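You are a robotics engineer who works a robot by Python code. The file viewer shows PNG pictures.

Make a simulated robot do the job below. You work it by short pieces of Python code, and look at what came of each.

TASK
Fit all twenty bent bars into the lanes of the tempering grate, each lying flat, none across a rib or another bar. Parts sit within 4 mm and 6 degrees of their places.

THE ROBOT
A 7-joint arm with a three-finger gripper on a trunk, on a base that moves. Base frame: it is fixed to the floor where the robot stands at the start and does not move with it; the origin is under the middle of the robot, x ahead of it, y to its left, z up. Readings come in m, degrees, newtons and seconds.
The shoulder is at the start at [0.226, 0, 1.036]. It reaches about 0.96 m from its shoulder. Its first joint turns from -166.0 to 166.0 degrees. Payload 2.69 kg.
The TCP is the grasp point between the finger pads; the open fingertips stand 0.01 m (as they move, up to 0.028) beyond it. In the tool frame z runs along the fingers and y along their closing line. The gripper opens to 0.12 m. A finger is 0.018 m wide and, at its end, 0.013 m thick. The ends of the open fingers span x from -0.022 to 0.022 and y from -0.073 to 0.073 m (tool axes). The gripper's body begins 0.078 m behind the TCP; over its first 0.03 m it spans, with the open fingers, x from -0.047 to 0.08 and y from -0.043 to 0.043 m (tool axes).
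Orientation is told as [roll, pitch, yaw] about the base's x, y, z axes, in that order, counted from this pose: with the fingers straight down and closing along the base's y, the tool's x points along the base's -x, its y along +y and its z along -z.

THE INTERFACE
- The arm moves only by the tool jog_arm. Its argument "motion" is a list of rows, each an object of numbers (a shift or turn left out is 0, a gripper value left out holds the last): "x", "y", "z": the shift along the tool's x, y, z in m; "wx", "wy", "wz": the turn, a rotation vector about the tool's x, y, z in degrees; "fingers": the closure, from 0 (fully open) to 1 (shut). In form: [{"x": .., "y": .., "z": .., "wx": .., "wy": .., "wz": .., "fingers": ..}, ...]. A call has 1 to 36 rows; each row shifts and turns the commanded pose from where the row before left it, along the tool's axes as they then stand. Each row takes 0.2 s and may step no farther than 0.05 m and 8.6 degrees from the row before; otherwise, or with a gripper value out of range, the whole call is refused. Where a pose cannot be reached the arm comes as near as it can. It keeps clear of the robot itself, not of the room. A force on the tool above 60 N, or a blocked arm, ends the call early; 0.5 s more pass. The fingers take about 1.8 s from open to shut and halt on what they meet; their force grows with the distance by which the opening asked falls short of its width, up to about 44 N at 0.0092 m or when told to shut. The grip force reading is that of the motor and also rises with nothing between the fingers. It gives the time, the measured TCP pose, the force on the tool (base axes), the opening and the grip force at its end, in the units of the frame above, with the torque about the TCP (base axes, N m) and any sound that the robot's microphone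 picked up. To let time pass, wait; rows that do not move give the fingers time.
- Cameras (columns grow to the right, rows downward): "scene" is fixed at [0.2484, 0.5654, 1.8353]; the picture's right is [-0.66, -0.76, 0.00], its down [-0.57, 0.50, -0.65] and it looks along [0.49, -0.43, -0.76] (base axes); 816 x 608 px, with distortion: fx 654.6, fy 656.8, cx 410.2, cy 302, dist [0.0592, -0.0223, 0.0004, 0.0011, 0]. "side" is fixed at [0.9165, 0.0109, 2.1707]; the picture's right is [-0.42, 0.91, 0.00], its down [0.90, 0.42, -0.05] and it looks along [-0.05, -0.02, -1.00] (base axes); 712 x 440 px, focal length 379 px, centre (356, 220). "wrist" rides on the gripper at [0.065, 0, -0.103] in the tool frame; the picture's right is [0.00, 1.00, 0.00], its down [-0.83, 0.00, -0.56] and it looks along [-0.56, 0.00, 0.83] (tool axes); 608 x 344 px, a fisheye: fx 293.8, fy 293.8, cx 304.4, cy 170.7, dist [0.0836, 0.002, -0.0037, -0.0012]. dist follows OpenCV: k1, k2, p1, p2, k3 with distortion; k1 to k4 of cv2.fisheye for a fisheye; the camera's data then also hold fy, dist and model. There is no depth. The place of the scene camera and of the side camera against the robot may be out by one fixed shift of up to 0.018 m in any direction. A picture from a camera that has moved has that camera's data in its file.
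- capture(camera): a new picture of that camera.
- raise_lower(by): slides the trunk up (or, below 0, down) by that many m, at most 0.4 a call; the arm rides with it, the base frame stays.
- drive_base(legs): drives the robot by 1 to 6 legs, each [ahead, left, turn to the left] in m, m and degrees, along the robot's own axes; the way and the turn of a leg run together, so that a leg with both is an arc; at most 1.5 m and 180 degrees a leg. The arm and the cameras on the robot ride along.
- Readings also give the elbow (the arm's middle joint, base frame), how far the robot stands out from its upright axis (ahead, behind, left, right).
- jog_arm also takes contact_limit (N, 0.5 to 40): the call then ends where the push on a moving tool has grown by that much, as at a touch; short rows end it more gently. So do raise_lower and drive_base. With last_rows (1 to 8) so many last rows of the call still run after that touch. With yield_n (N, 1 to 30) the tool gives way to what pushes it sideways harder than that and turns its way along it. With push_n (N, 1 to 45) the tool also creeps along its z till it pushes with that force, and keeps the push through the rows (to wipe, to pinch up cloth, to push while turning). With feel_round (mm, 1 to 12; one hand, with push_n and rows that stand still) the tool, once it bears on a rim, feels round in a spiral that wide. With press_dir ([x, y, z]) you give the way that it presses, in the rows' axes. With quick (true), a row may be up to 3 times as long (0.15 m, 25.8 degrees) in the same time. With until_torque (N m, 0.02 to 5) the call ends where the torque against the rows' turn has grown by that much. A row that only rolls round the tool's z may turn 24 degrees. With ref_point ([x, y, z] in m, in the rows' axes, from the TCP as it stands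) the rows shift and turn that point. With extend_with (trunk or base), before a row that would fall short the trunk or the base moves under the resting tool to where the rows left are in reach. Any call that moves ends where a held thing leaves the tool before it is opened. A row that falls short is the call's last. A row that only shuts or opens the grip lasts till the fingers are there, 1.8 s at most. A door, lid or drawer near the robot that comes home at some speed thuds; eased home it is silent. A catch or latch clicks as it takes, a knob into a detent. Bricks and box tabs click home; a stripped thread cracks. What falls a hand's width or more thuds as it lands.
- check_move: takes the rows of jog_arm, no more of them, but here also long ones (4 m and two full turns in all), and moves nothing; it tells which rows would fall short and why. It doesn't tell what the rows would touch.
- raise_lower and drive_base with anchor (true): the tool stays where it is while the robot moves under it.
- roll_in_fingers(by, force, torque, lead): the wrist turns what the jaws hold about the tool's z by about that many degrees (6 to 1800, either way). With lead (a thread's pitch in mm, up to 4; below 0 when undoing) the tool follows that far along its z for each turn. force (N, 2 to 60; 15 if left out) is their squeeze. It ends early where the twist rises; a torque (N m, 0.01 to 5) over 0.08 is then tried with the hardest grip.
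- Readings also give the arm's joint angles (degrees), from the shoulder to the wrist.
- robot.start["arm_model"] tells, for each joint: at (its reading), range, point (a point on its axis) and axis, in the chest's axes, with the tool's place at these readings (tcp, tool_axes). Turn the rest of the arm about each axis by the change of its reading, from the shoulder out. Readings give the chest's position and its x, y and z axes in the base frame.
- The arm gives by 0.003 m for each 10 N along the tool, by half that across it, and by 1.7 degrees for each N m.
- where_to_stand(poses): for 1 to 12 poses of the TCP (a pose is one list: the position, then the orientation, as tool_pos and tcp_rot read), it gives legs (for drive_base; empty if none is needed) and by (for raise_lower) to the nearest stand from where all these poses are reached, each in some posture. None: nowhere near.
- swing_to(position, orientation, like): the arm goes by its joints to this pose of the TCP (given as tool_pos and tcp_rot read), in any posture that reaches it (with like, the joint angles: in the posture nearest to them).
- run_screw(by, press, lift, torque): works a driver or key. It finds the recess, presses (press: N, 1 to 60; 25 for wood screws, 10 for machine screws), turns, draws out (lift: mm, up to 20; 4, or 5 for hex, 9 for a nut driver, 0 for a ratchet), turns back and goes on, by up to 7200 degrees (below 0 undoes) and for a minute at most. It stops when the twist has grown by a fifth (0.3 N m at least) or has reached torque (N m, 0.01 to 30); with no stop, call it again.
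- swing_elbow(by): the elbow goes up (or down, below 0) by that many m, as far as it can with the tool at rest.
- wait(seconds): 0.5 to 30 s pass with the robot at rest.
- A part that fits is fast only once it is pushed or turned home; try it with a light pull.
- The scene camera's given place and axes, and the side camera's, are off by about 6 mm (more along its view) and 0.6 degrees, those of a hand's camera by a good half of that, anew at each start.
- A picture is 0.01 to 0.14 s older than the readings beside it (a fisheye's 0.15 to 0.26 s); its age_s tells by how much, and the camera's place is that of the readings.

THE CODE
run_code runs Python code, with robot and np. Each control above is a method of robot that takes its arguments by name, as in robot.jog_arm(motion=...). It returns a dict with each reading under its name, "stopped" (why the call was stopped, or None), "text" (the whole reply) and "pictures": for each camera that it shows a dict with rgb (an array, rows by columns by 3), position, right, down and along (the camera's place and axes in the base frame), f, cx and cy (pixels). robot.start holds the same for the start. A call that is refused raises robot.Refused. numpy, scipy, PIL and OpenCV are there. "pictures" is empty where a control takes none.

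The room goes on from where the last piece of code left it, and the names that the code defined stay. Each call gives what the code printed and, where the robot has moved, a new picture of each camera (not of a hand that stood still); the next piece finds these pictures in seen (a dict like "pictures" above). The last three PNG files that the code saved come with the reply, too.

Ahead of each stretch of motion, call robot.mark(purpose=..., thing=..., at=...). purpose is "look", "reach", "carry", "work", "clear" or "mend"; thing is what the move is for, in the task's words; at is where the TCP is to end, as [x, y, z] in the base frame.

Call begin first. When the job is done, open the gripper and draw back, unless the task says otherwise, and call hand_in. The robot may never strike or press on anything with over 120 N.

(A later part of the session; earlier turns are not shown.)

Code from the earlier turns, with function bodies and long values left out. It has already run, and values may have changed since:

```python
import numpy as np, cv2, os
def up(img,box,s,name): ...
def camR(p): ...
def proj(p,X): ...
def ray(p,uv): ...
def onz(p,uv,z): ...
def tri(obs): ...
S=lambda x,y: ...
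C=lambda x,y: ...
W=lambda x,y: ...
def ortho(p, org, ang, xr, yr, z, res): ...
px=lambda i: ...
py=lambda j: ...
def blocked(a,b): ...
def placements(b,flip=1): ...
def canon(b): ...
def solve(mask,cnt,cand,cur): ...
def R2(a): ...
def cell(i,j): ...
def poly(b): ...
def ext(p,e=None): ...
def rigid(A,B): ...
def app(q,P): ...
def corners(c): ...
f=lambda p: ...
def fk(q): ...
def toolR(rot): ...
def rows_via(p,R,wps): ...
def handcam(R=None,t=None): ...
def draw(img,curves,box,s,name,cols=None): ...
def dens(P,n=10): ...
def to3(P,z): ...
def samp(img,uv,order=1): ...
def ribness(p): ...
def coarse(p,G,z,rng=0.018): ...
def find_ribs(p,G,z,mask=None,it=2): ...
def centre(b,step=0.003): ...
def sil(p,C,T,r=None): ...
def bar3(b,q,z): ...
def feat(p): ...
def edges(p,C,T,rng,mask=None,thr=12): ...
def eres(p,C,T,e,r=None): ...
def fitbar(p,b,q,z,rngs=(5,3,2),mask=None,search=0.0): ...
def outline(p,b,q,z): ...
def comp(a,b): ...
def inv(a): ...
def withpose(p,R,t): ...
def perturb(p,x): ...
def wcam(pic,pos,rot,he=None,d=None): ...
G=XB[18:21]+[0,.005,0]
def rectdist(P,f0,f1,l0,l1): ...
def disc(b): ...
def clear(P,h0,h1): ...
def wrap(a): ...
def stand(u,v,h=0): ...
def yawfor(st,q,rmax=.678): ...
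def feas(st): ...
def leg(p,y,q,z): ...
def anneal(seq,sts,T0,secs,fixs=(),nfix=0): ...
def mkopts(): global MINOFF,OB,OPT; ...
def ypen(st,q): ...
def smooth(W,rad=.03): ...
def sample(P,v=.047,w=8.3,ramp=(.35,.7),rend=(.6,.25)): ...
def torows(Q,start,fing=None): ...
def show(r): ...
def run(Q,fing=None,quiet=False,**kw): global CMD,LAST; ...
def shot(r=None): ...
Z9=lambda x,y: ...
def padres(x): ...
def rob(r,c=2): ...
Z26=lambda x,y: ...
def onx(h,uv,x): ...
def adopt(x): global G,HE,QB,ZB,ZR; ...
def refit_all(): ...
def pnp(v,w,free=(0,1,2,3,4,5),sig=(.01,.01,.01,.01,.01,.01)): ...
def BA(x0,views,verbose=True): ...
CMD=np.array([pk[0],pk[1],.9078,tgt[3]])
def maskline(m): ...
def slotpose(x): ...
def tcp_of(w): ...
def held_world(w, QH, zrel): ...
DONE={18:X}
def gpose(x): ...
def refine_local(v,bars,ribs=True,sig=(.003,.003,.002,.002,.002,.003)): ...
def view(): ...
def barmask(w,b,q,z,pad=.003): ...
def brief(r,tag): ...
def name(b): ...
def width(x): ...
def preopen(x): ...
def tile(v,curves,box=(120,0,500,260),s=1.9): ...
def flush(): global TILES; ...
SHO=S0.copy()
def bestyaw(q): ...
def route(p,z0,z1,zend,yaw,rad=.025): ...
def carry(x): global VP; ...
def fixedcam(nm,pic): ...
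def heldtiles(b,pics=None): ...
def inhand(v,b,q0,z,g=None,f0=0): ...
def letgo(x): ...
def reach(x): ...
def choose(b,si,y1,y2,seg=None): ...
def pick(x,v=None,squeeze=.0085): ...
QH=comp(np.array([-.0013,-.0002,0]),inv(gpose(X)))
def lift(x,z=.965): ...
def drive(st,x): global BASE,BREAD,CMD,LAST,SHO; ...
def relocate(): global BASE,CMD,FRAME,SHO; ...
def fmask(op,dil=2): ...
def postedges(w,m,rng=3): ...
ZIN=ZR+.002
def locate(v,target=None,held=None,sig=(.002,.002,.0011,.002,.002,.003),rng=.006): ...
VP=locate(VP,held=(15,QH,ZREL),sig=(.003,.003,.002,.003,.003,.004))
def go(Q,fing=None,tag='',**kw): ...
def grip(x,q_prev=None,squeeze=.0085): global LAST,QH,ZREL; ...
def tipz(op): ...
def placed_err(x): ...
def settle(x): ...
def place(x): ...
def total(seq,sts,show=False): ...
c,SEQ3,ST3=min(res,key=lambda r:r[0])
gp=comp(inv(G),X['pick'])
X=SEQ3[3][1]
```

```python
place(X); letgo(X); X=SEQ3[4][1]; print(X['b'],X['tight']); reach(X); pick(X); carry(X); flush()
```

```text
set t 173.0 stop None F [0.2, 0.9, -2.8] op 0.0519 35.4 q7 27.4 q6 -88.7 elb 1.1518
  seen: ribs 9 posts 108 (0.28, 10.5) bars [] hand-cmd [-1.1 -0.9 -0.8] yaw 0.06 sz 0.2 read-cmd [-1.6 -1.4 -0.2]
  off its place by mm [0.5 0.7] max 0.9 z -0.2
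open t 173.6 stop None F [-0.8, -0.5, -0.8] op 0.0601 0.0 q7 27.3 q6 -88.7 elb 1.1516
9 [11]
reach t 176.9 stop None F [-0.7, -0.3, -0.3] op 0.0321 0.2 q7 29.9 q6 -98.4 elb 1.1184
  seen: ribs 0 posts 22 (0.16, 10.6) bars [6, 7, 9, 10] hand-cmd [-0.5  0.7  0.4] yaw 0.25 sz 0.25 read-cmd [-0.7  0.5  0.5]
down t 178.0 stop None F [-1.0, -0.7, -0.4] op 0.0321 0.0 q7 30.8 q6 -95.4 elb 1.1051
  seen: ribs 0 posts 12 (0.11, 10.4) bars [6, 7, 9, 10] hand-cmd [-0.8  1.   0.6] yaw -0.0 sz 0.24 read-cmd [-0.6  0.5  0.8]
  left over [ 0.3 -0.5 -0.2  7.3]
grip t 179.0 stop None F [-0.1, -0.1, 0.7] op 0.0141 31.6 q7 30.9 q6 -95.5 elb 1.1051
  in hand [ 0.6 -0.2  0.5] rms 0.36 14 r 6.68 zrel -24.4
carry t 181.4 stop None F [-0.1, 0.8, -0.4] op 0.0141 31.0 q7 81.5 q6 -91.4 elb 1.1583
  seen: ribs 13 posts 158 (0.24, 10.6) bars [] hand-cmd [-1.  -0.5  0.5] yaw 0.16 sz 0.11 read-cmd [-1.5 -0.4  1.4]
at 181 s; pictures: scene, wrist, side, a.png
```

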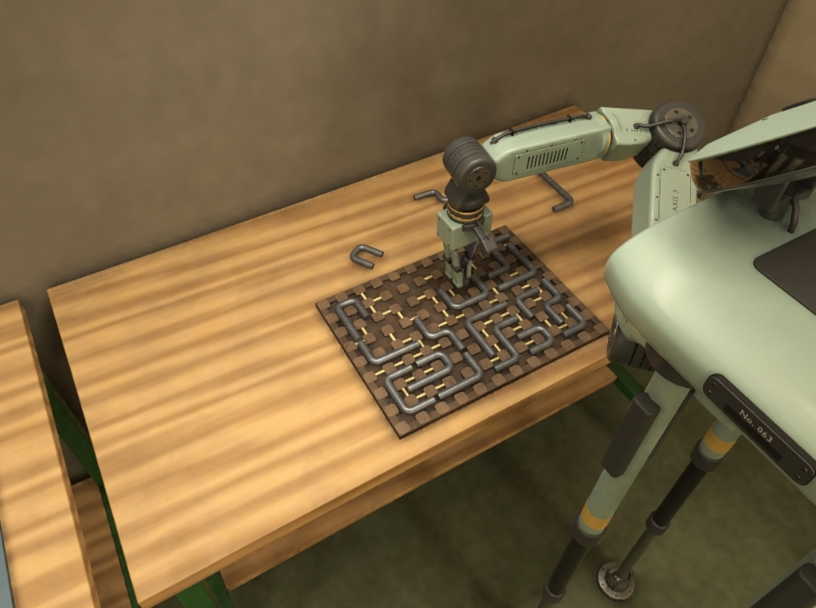

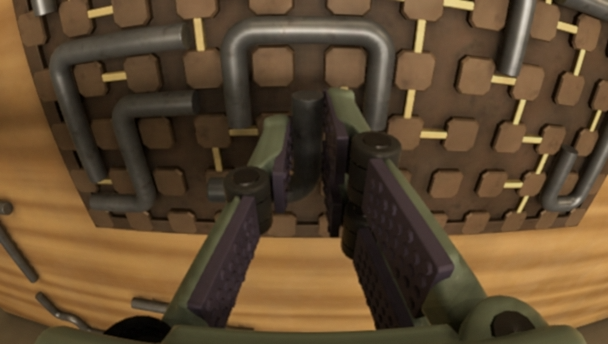

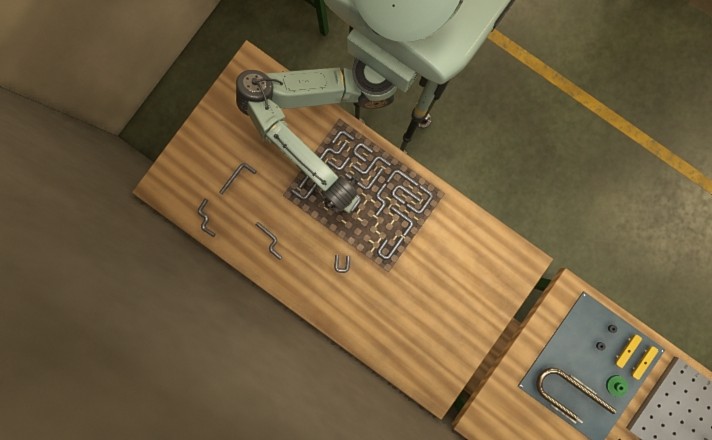

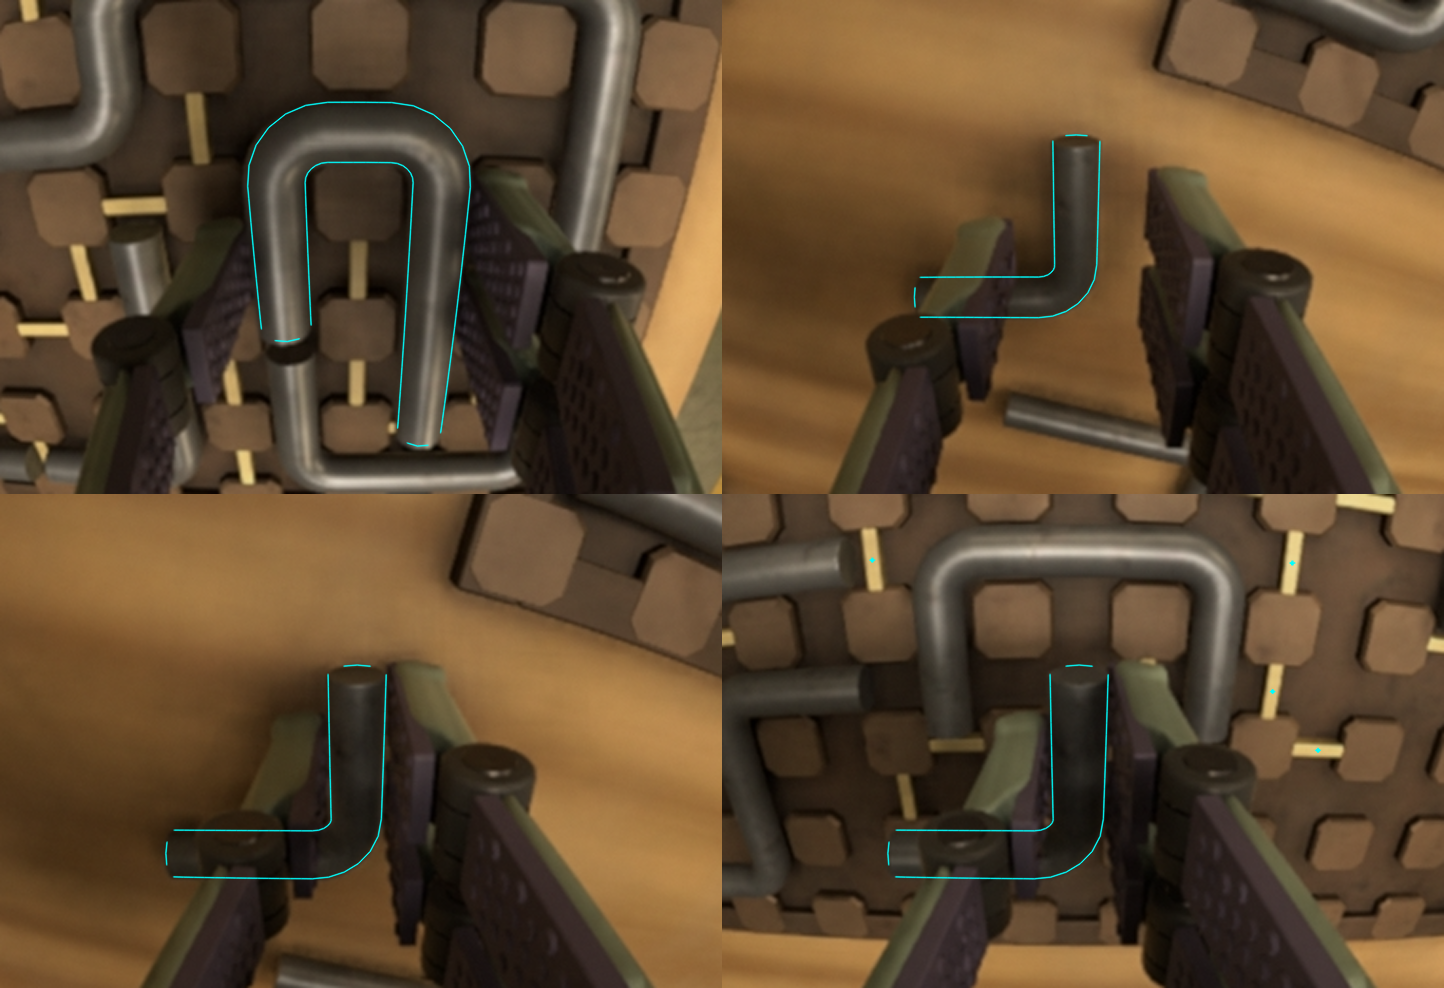

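```python
place(X); letgo(X); X=SEQ3[5][1]; print(X['b'],X['tight']); reach(X); pick(X); carry(X); flush()
```

```text
set t 182.5 stop None F [0.7, 0.0, -0.8] op 0.0141 31.2 q7 82.3 q6 -89.6 elb 1.148
  seen: ribs 10 posts 145 (0.26, 10.6) bars [] hand-cmd [-0.7 -0.9  0.2] yaw 0.34 sz 0.09 read-cmd [-1.8 -1.  -0.5]
  off its place by mm [ 0.4 -0.4] max 0.6 z -0.4
open t 183.5 stop None F [0.6, -0.8, 1.3] op 0.0212 0.1 q7 82.3 q6 -89.6 elb 1.148
10 []
reach t 186.5 stop None F [-0.1, 0.9, -0.3] op 0.0321 0.1 q7 21.7 q6 -100.4 elb 1.1115
  seen: ribs 0 posts 0  bars [6, 7, 10] hand-cmd [0.1 2.  1.1] yaw 0.1 sz 0.43 read-cmd [0.  0.1 1. ]
down t 187.8 stop None F [0.0, -0.4, -0.8] op 0.0321 0.1 q7 22.5 q6 -98.3 elb 1.0897
  seen: ribs 0 posts 0  bars [6, 7, 10] hand-cmd [-0.2  1.3  0.4] yaw 0.23 sz 0.37 read-cmd [ 0.3 -0.2  1.4]
  left over [ 0.3  1.1  0.7 -6.4]
grip t 188.7 stop None F [-0.1, 0.4, -1.1] op 0.0141 34.0 q7 22.5 q6 -98.3 elb 1.0897
  in hand [-0.  -0.1  1.2] rms 0.28 76 r 6.59 zrel -23.5
carry t 192.1 stop None F [0.2, -0.2, -2.4] op 0.0141 38.4 q7 -18.6 q6 -98.4 elb 1.1191
  seen: ribs 11 posts 70 (0.18, 10.6) bars [5] hand-cmd [-0.3  0.7  0.9] yaw 0.36 sz 0.31 read-cmd [-0.7  0.9 -0.3]
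at 192 s; pictures: scene, wrist, side, a.png
```

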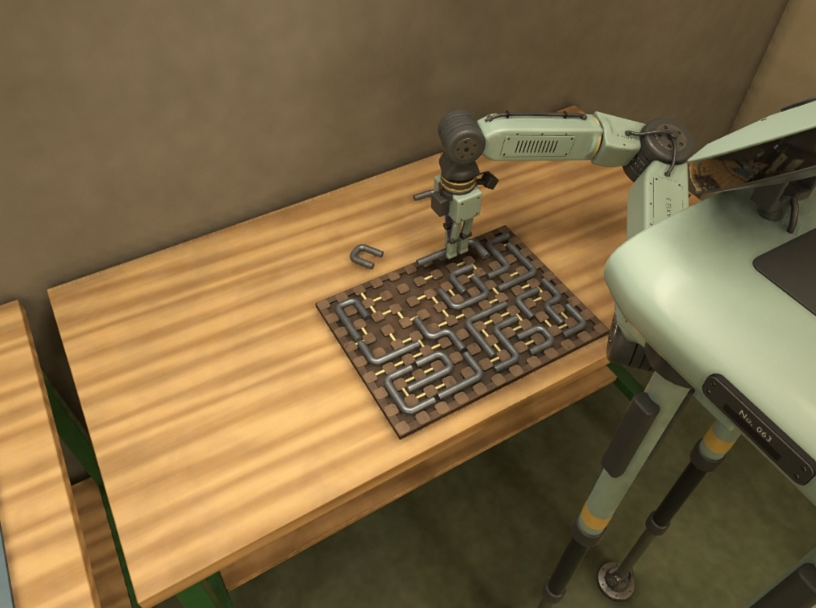

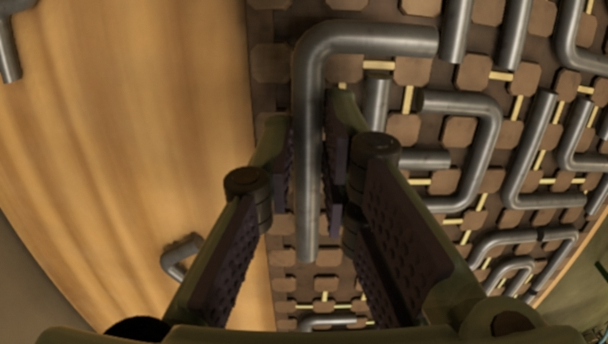

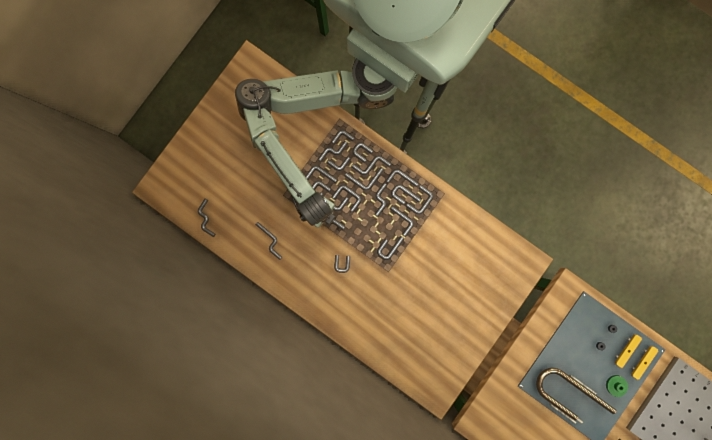

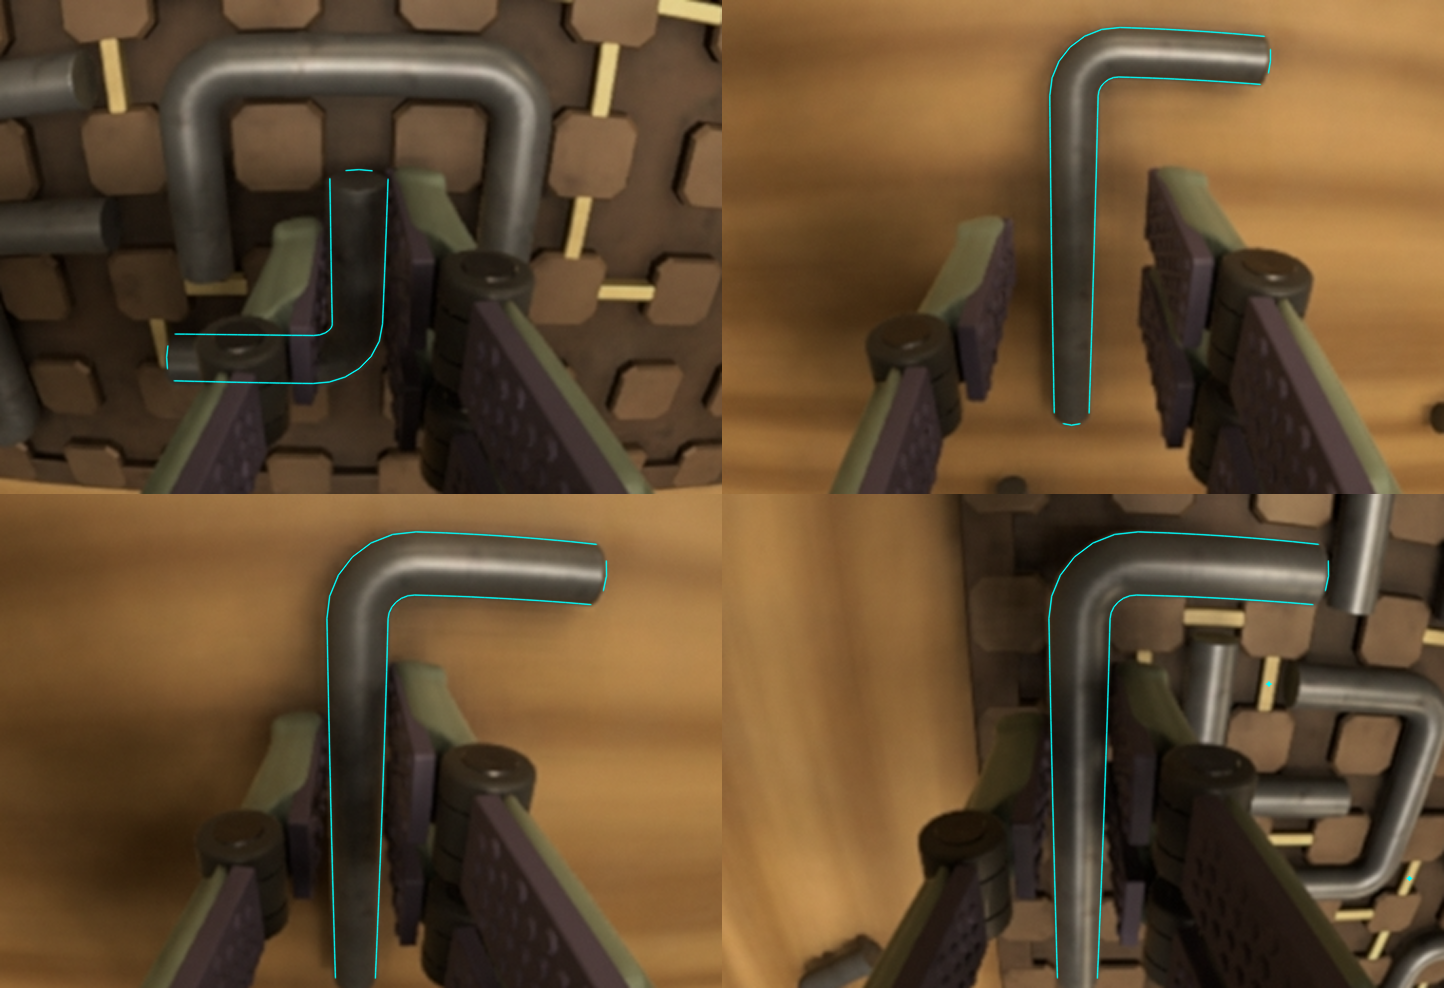

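```python
place(X); letgo(X); X=SEQ3[6][1]; print(X['b'],X['tight'],X['ov'],X['cl'],np.linalg.norm(X['pick'][:2]-SHO[:2])); reach(X); pick(X,squeeze=.011); carry(X); flush()
```

```text
set t 193.2 stop None F [0.4, 0.3, -2.5] op 0.0141 39.0 q7 -17.6 q6 -96.9 elb 1.1045
  seen: ribs 6 posts 77 (0.23, 10.5) bars [] hand-cmd [-0.3 -0.6  0.5] yaw 0.19 sz 0.34 read-cmd [-1.3 -0.7 -1.1]
  off its place by mm [-0.  -1.2] max 1.4 z -0.4
open t 193.8 stop None F [-0.4, 0.7, 0.6] op 0.0212 0.1 q7 -17.9 q6 -96.2 elb 1.1097
7 [] 0.011999999999999976 0.003500000000000017 0.6696401788414674
reach t 197.2 stop None F [-0.7, 0.1, 0.0] op 0.0321 0.1 q7 -2.5 q6 -100.0 elb 1.1105
  seen: ribs 0 posts 0  bars [7] hand-cmd [-0.   1.8  0.2] yaw 0.02 sz 0.81 read-cmd [0.9 0.8 0.7]
down t 198.4 stop None F [0.2, 0.0, 0.1] op 0.0321 0.0 q7 -1.4 q6 -97.7 elb 1.0927
  seen: ribs 0 posts 0  bars [7] hand-cmd [-0.2  1.6 -0.5] yaw 0.01 sz 0.68 read-cmd [-1.2  1.8  0.4]
  left over [-0.1  0.4  0.7 -1.4]
grip t 199.6 stop None F [0.2, -0.2, -0.5] op 0.0142 43.8 q7 -1.1 q6 -97.7 elb 1.0927
  in hand [ 0.4 -0.4 -0.1] rms 0.24 7 r 6.61 zrel -23.5
carry t 203.3 stop None F [0.4, -0.2, -1.5] op 0.0142 43.5 q7 95.0 q6 -90.1 elb 1.1652
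  seen: ribs 13 posts 145 (0.26, 10.6) bars [5] hand-cmd [-1.2  1.  -0.4] yaw 0.38 sz 0.08 read-cmd [-1.8 -0.  -1.9]
at 203 s; pictures: scene, wrist, side, a.png
```

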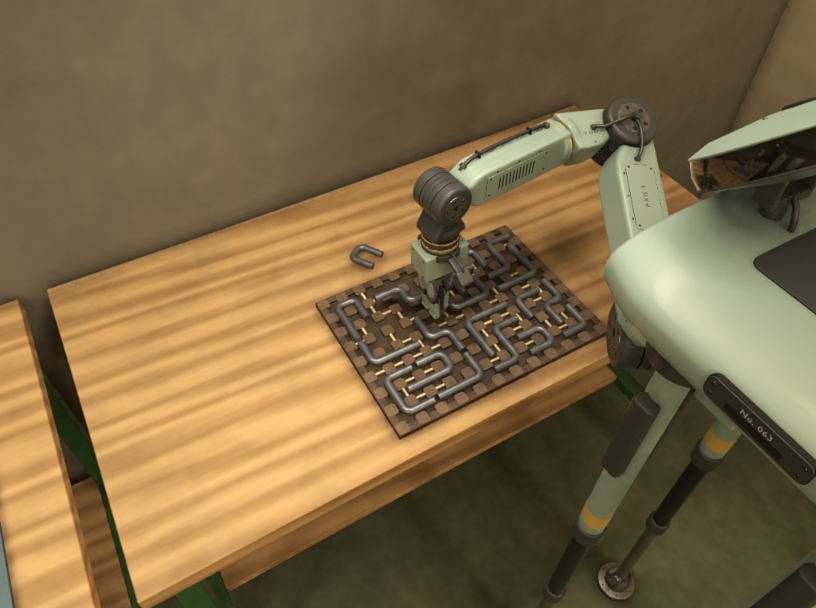

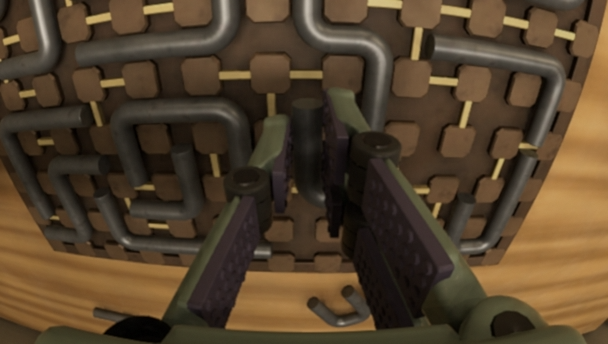

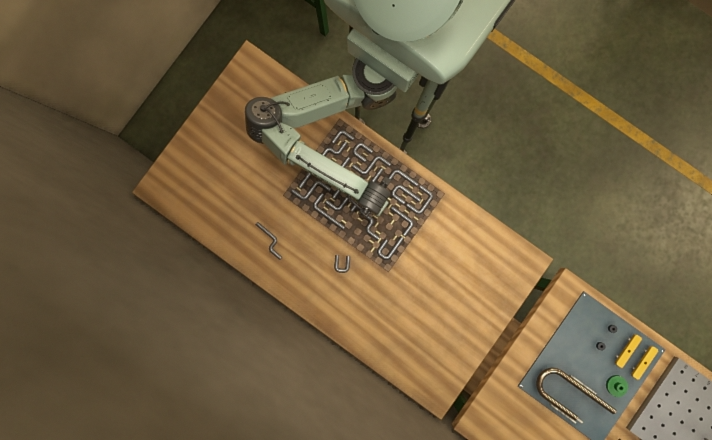

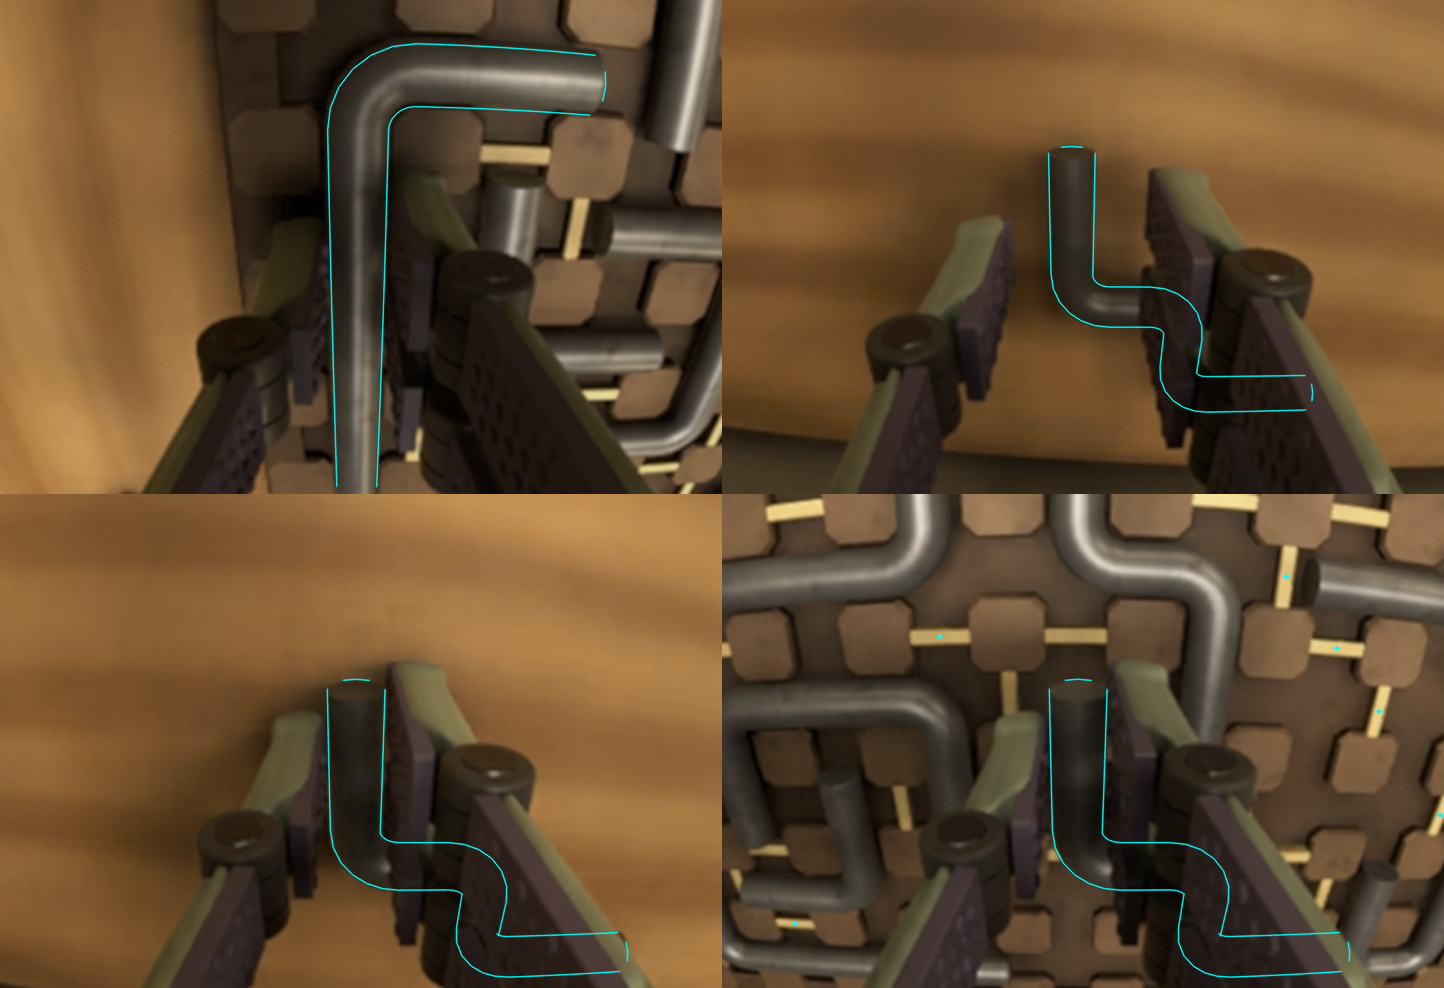

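```python
p=fixedcam('scene',seen['scene']); q=comp(VP['H'],QH); z=VP['z']+ZREL
cur=outline(p,7,q,z); cols=[(0,255,255)]*4
for b,x in DONE.items(): cur+=outline(p,b,comp(G,slotpose(x)),ZIN); cols+=[(255,80,255)]*4
draw(p['rgb'],cur,(330,265,470,360),9,'a.png',cols)
```

```text
at 203 s; pictures: a.png
```

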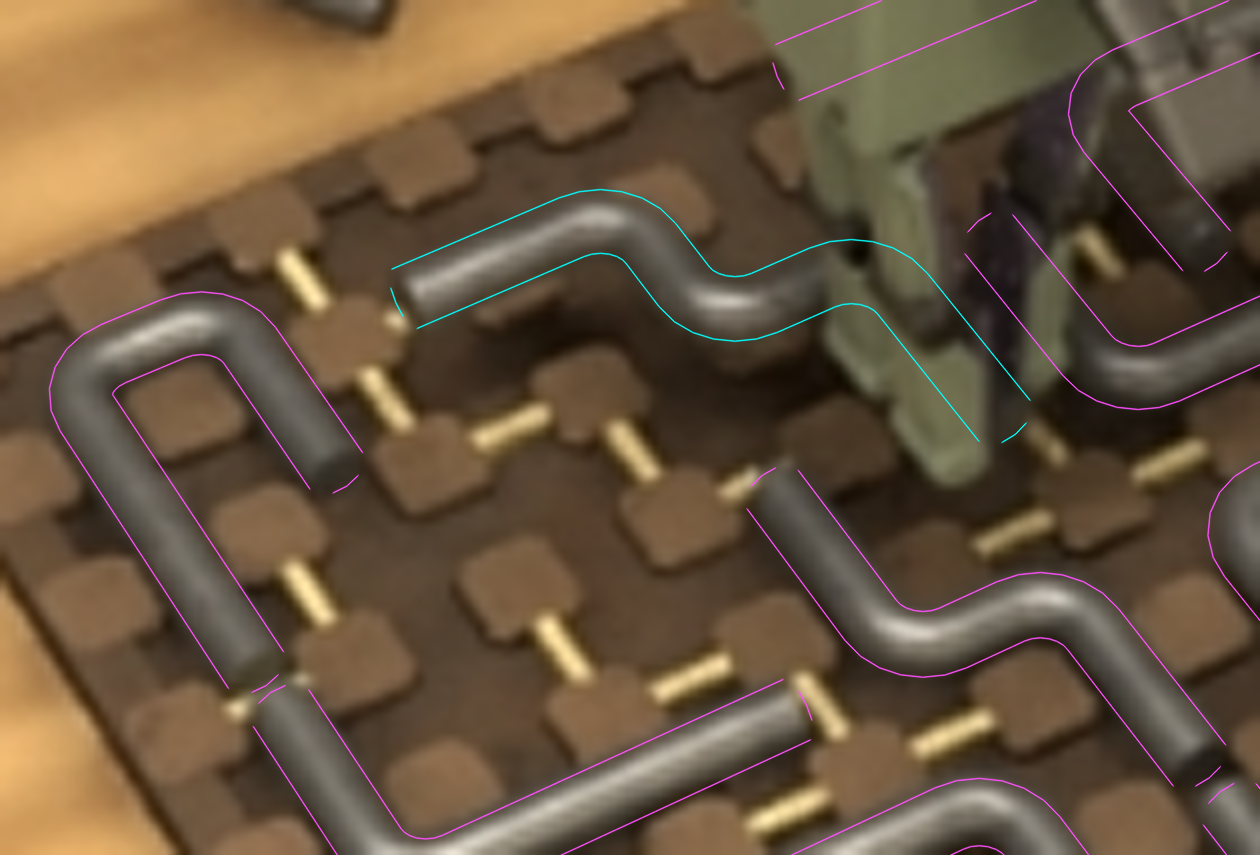

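```python
place(X); letgo(X); X=SEQ3[7][1]; print(X['b'],X['tight']); reach(X); pick(X); carry(X); flush()
```

```text
set t 204.4 stop None F [-0.2, 0.0, -2.6] op 0.0142 43.3 q7 96.0 q6 -88.1 elb 1.1514
  seen: ribs 11 posts 142 (0.31, 10.6) bars [] hand-cmd [-1.6 -1.  -1. ] yaw 0.21 sz 0.07 read-cmd [-1.7 -1.2 -1.9]
  off its place by mm [-0.3 -2.2] max 2.4 z -0.6
centre t 204.9 stop None F [-0.1, -0.3, -2.4] op 0.0142 43.7 q7 96.2 q6 -88.0 elb 1.156
  seen: ribs 10 posts 141 (0.28, 10.6) bars [] hand-cmd [-2.7 -2.  -1.5] yaw 0.08 sz 0.07 read-cmd [-2.8 -0.8 -0. ]
  off its place by mm [-1.1 -1.5] max 1.9 z -1.1
open t 205.5 stop None F [0.2, 0.3, 2.0] op 0.0212 0.1 q7 96.2 q6 -88.0 elb 1.1535
5 []
reach t 207.8 stop None F [0.1, 0.5, 0.2] op 0.0697 0.1 q7 38.2 q6 -97.5 elb 1.1231
  seen: ribs 0 posts 11 (0.13, 10.5) bars [5] hand-cmd [-4.5  0.1 -1.6] yaw -0.02 sz 0.38 read-cmd [-4.3 -2.1 -2.3]
down t 208.9 stop None F [0.9, 0.0, -0.6] op 0.0697 0.0 q7 37.6 q6 -95.6 elb 1.1053
  seen: ribs 0 posts 7 (0.12, 10.5) bars [5] hand-cmd [-2.8  0.9 -1.3] yaw -0.08 sz 0.28 read-cmd [-3.7  1.2 -2.1]
  left over [-1.7 -0.4 -0.2  1. ]
grip t 210.1 stop None F [-0.4, 0.7, -0.1] op 0.0521 36.8 q7 37.6 q6 -95.6 elb 1.1053
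  in hand [-1.4 -0.1  0.9] rms 0.34 64 r 6.63 zrel -24.3
carry t 212.3 stop None F [-0.3, -0.6, -1.6] op 0.0521 36.6 q7 101.0 q6 -92.4 elb 1.1503
  seen: ribs 12 posts 93 (0.31, 10.6) bars [] hand-cmd [-3.7 -0.8 -1.4] yaw 0.29 sz 0.21 read-cmd [-5.3 -0.3 -2.8]
at 212 s; pictures: scene, wrist, side, a.png
```

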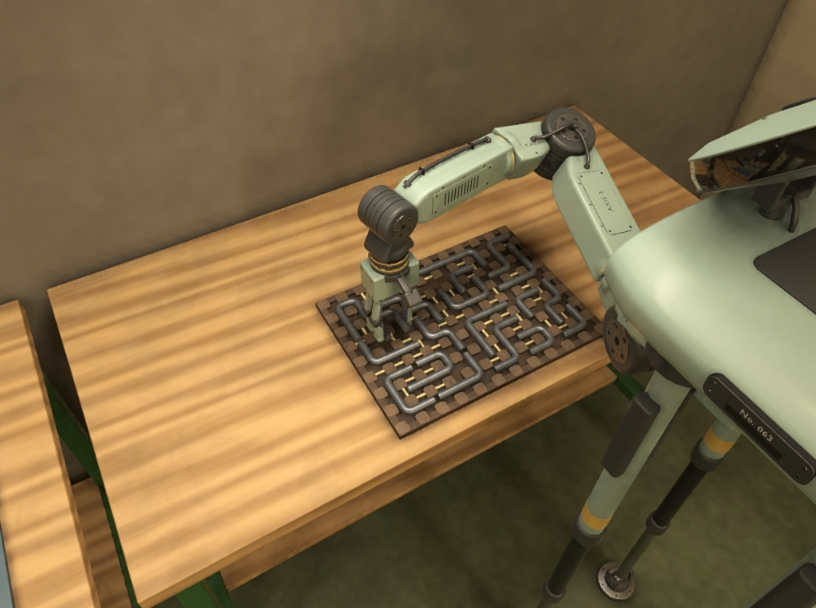

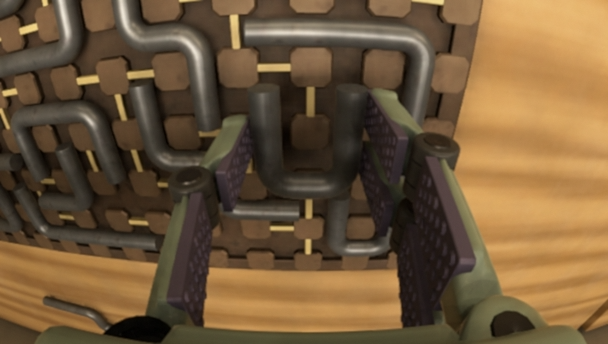

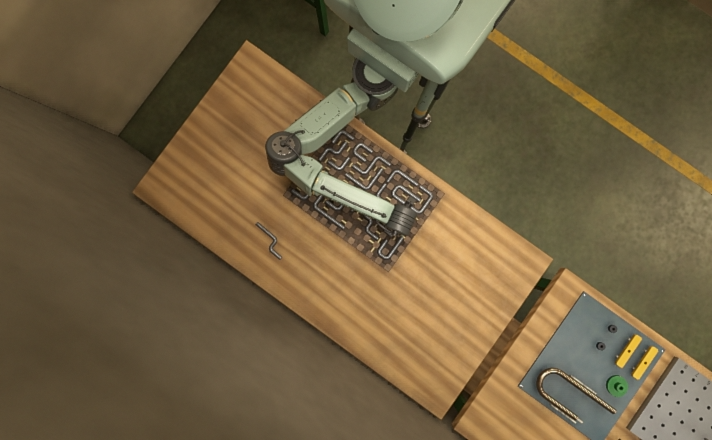

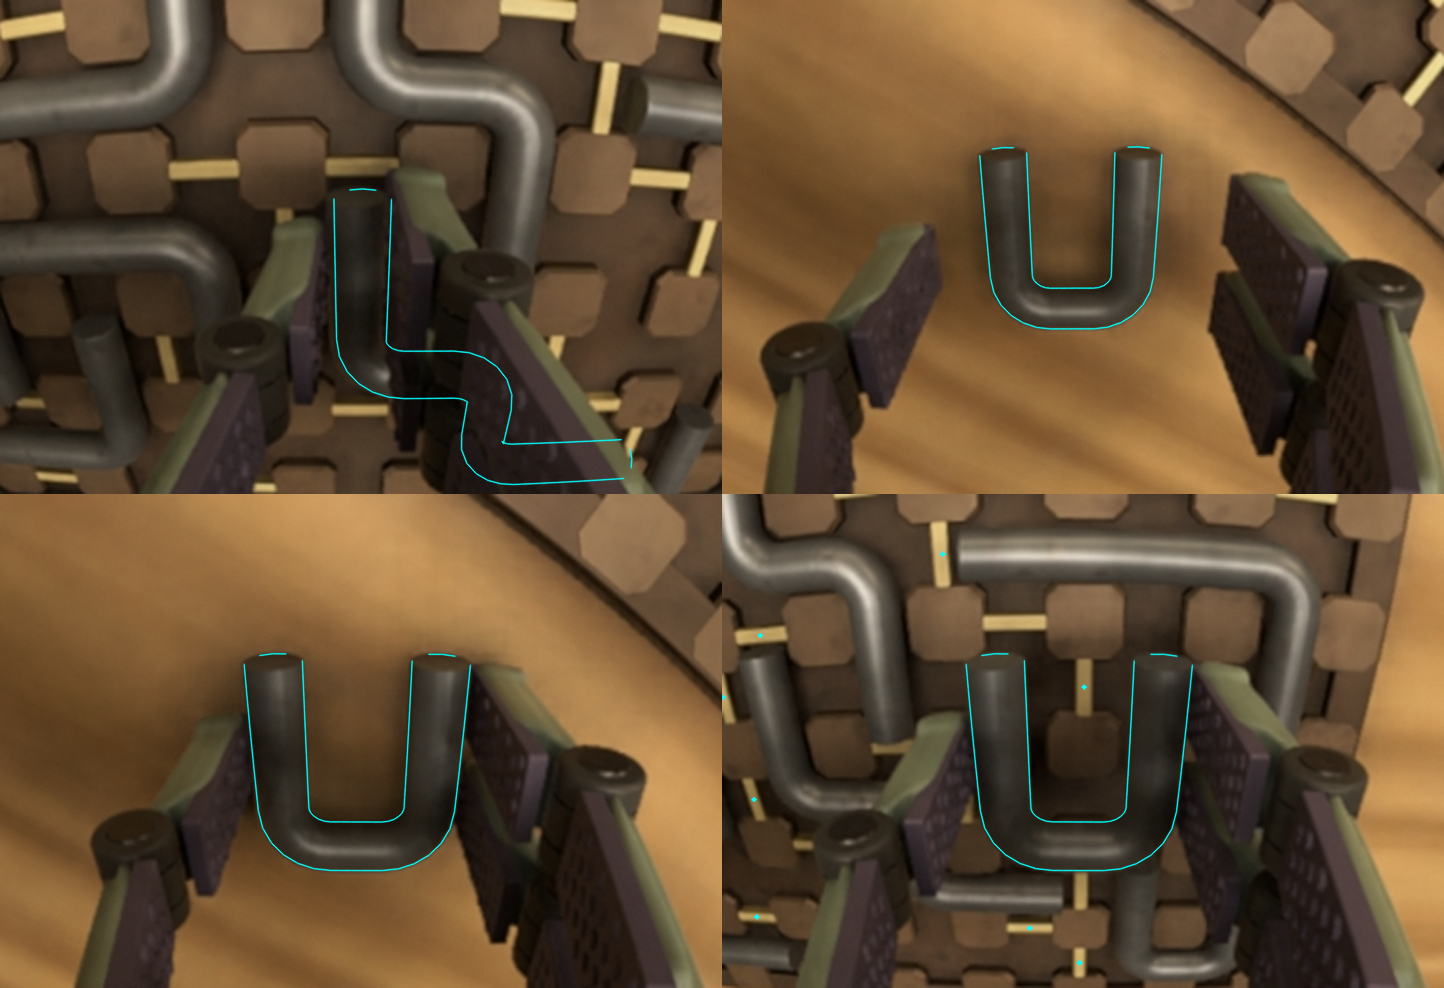

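```python
place(X); letgo(X); X=SEQ3[8][1]; gp=comp(inv(G),X['pick']); print(X['b'],X['tight'],gp); reach(X); pick(X,squeeze=.0095); carry(X); flush()
```

```text
set t 213.5 stop None F [0.2, -1.0, -1.4] op 0.0521 36.7 q7 101.5 q6 -90.9 elb 1.1414
  seen: ribs 10 posts 96 (0.3, 10.5) bars [] hand-cmd [-3.4  0.3 -1.4] yaw 0.19 sz 0.17 read-cmd [-3.9 -0.4 -0.8]
  off its place by mm [0.3 1.1] max 1.2 z 0.1
open t 214.1 stop None F [-0.5, 0.1, 0.4] op 0.0603 0.0 q7 101.5 q6 -90.9 elb 1.1414
6 [] [ 0.2951 -0.1833 -1.6348]
reach t 217.8 stop None F [0.5, 0.5, 0.2] op 0.0321 0.1 q7 131.5 q6 -93.6 elb 1.1454
  seen: ribs 0 posts 10 (0.14, 10.7) bars [6] hand-cmd [-0.1  1.5 -1.3] yaw 0.09 sz 0.42 read-cmd [-1.2  0.2 -1.4]
down t 218.9 stop None F [0.7, -0.2, -0.5] op 0.0321 0.1 q7 133.3 q6 -91.3 elb 1.1298
  seen: ribs 0 posts 3 (0.18, 10.5) bars [6] hand-cmd [0.1 1.3 0.2] yaw 0.06 sz 0.37 read-cmd [-1.   1.5  0.1]
  left over [ 0.1  0.  -1.5  4.5]
grip t 220.0 stop None F [0.3, -0.7, -0.6] op 0.0139 39.5 q7 133.3 q6 -91.2 elb 1.1269
  in hand [ 0.5 -0.  -1.9] rms 0.28 53 r 6.79 zrel -24.1
carry t 225.9 stop None F [-0.6, -0.7, -1.7] op 0.0139 39.2 q7 -6.1 q6 -99.8 elb 1.1113
  seen: ribs 11 posts 64 (0.17, 10.6) bars [] hand-cmd [-2.  -1.  -1.6] yaw 0.14 sz 0.4 read-cmd [-2.4  0.2 -0.9]
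at 226 s; pictures: scene, wrist, side, a.png
```

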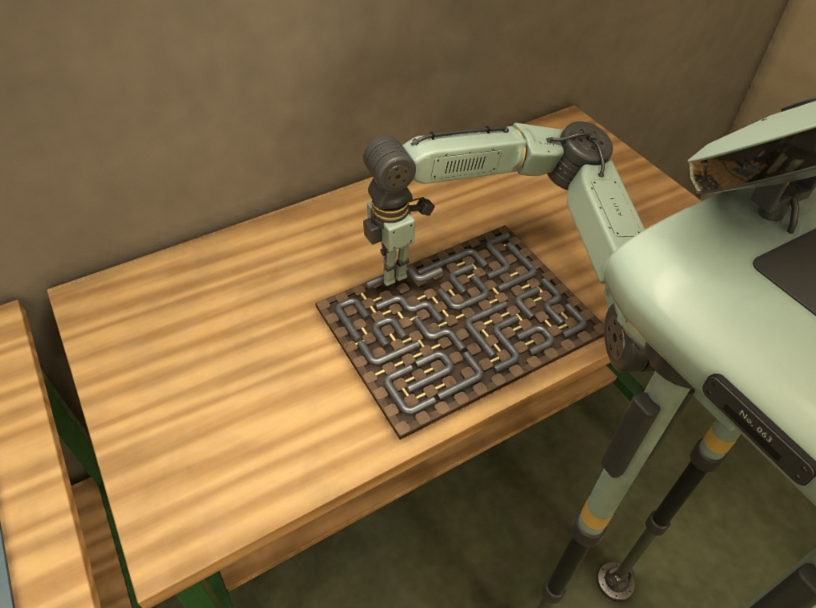

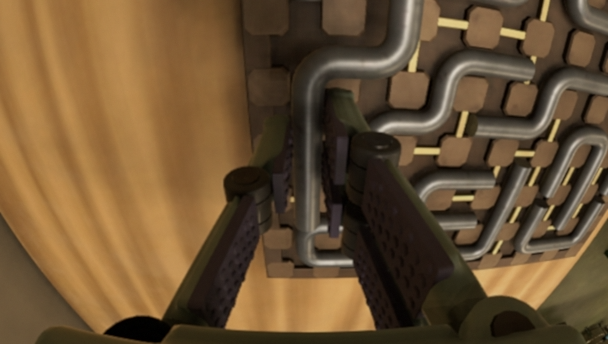

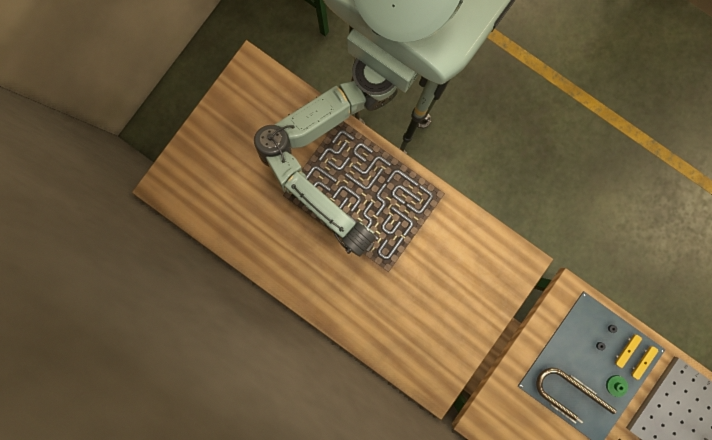

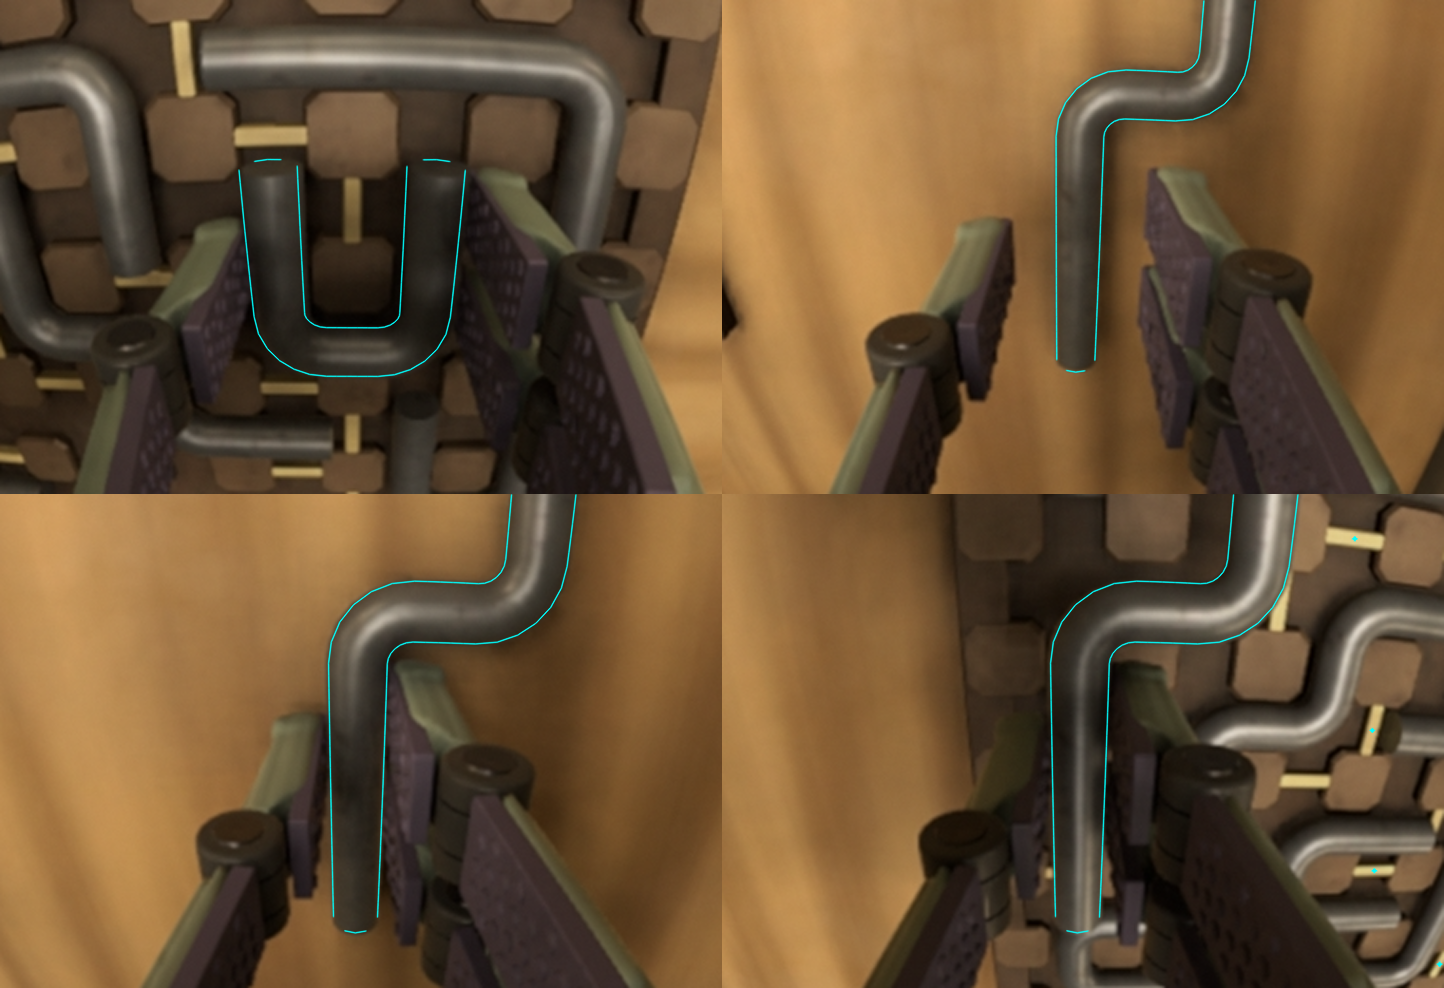

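```python
place(X); letgo(X)
e=app(G,[.06,-.27]); t=np.array([e[0],e[1],1.03,CMD[3]])
Q=sample(smooth([CMD,CMD+[0,0,.06,0],t],.03),ramp=(.35,.7),rend=(.55,.2,.04))
robot.mark(purpose='clear',thing=name(X['b']),at=t[:3].tolist())
go(Q,[None,None]+[0.]*(len(Q)-2),tag='reach'); print(len(DONE))
TILES=[]
```

```text
set t 226.9 stop None F [-1.0, -0.1, -2.1] op 0.0139 39.0 q7 -5.8 q6 -98.5 elb 1.0965
  seen: ribs 13 posts 64 (0.24, 10.5) bars [] hand-cmd [-1.7 -0.6  0.4] yaw 0.26 sz 0.35 read-cmd [-1.4 -0.  -0.2]
  off its place by mm [0.3 0.4] max 0.6 z 2.0
centre t 227.4 stop None F [0.0, -0.4, -1.9] op 0.0139 39.5 q7 -5.8 q6 -98.4 elb 1.0952
  seen: ribs 12 posts 63 (0.25, 10.5) bars [] hand-cmd [-1.4  0.3 -0.4] yaw 0.33 sz 0.35 read-cmd [-1.8 -0.3 -0.6]
  off its place by mm [0.3 0.9] max 1.0 z -0.0
open t 228.1 stop None F [0.0, 0.1, -0.6] op 0.0218 0.5 q7 -5.9 q6 -98.4 elb 1.0963
reach t 230.8 stop None F [0.1, 0.1, 0.1] op 0.1196 0.1 q7 -45.2 q6 -104.3 elb 1.1635
20
at 231 s; pictures: scene, wrist, side
```

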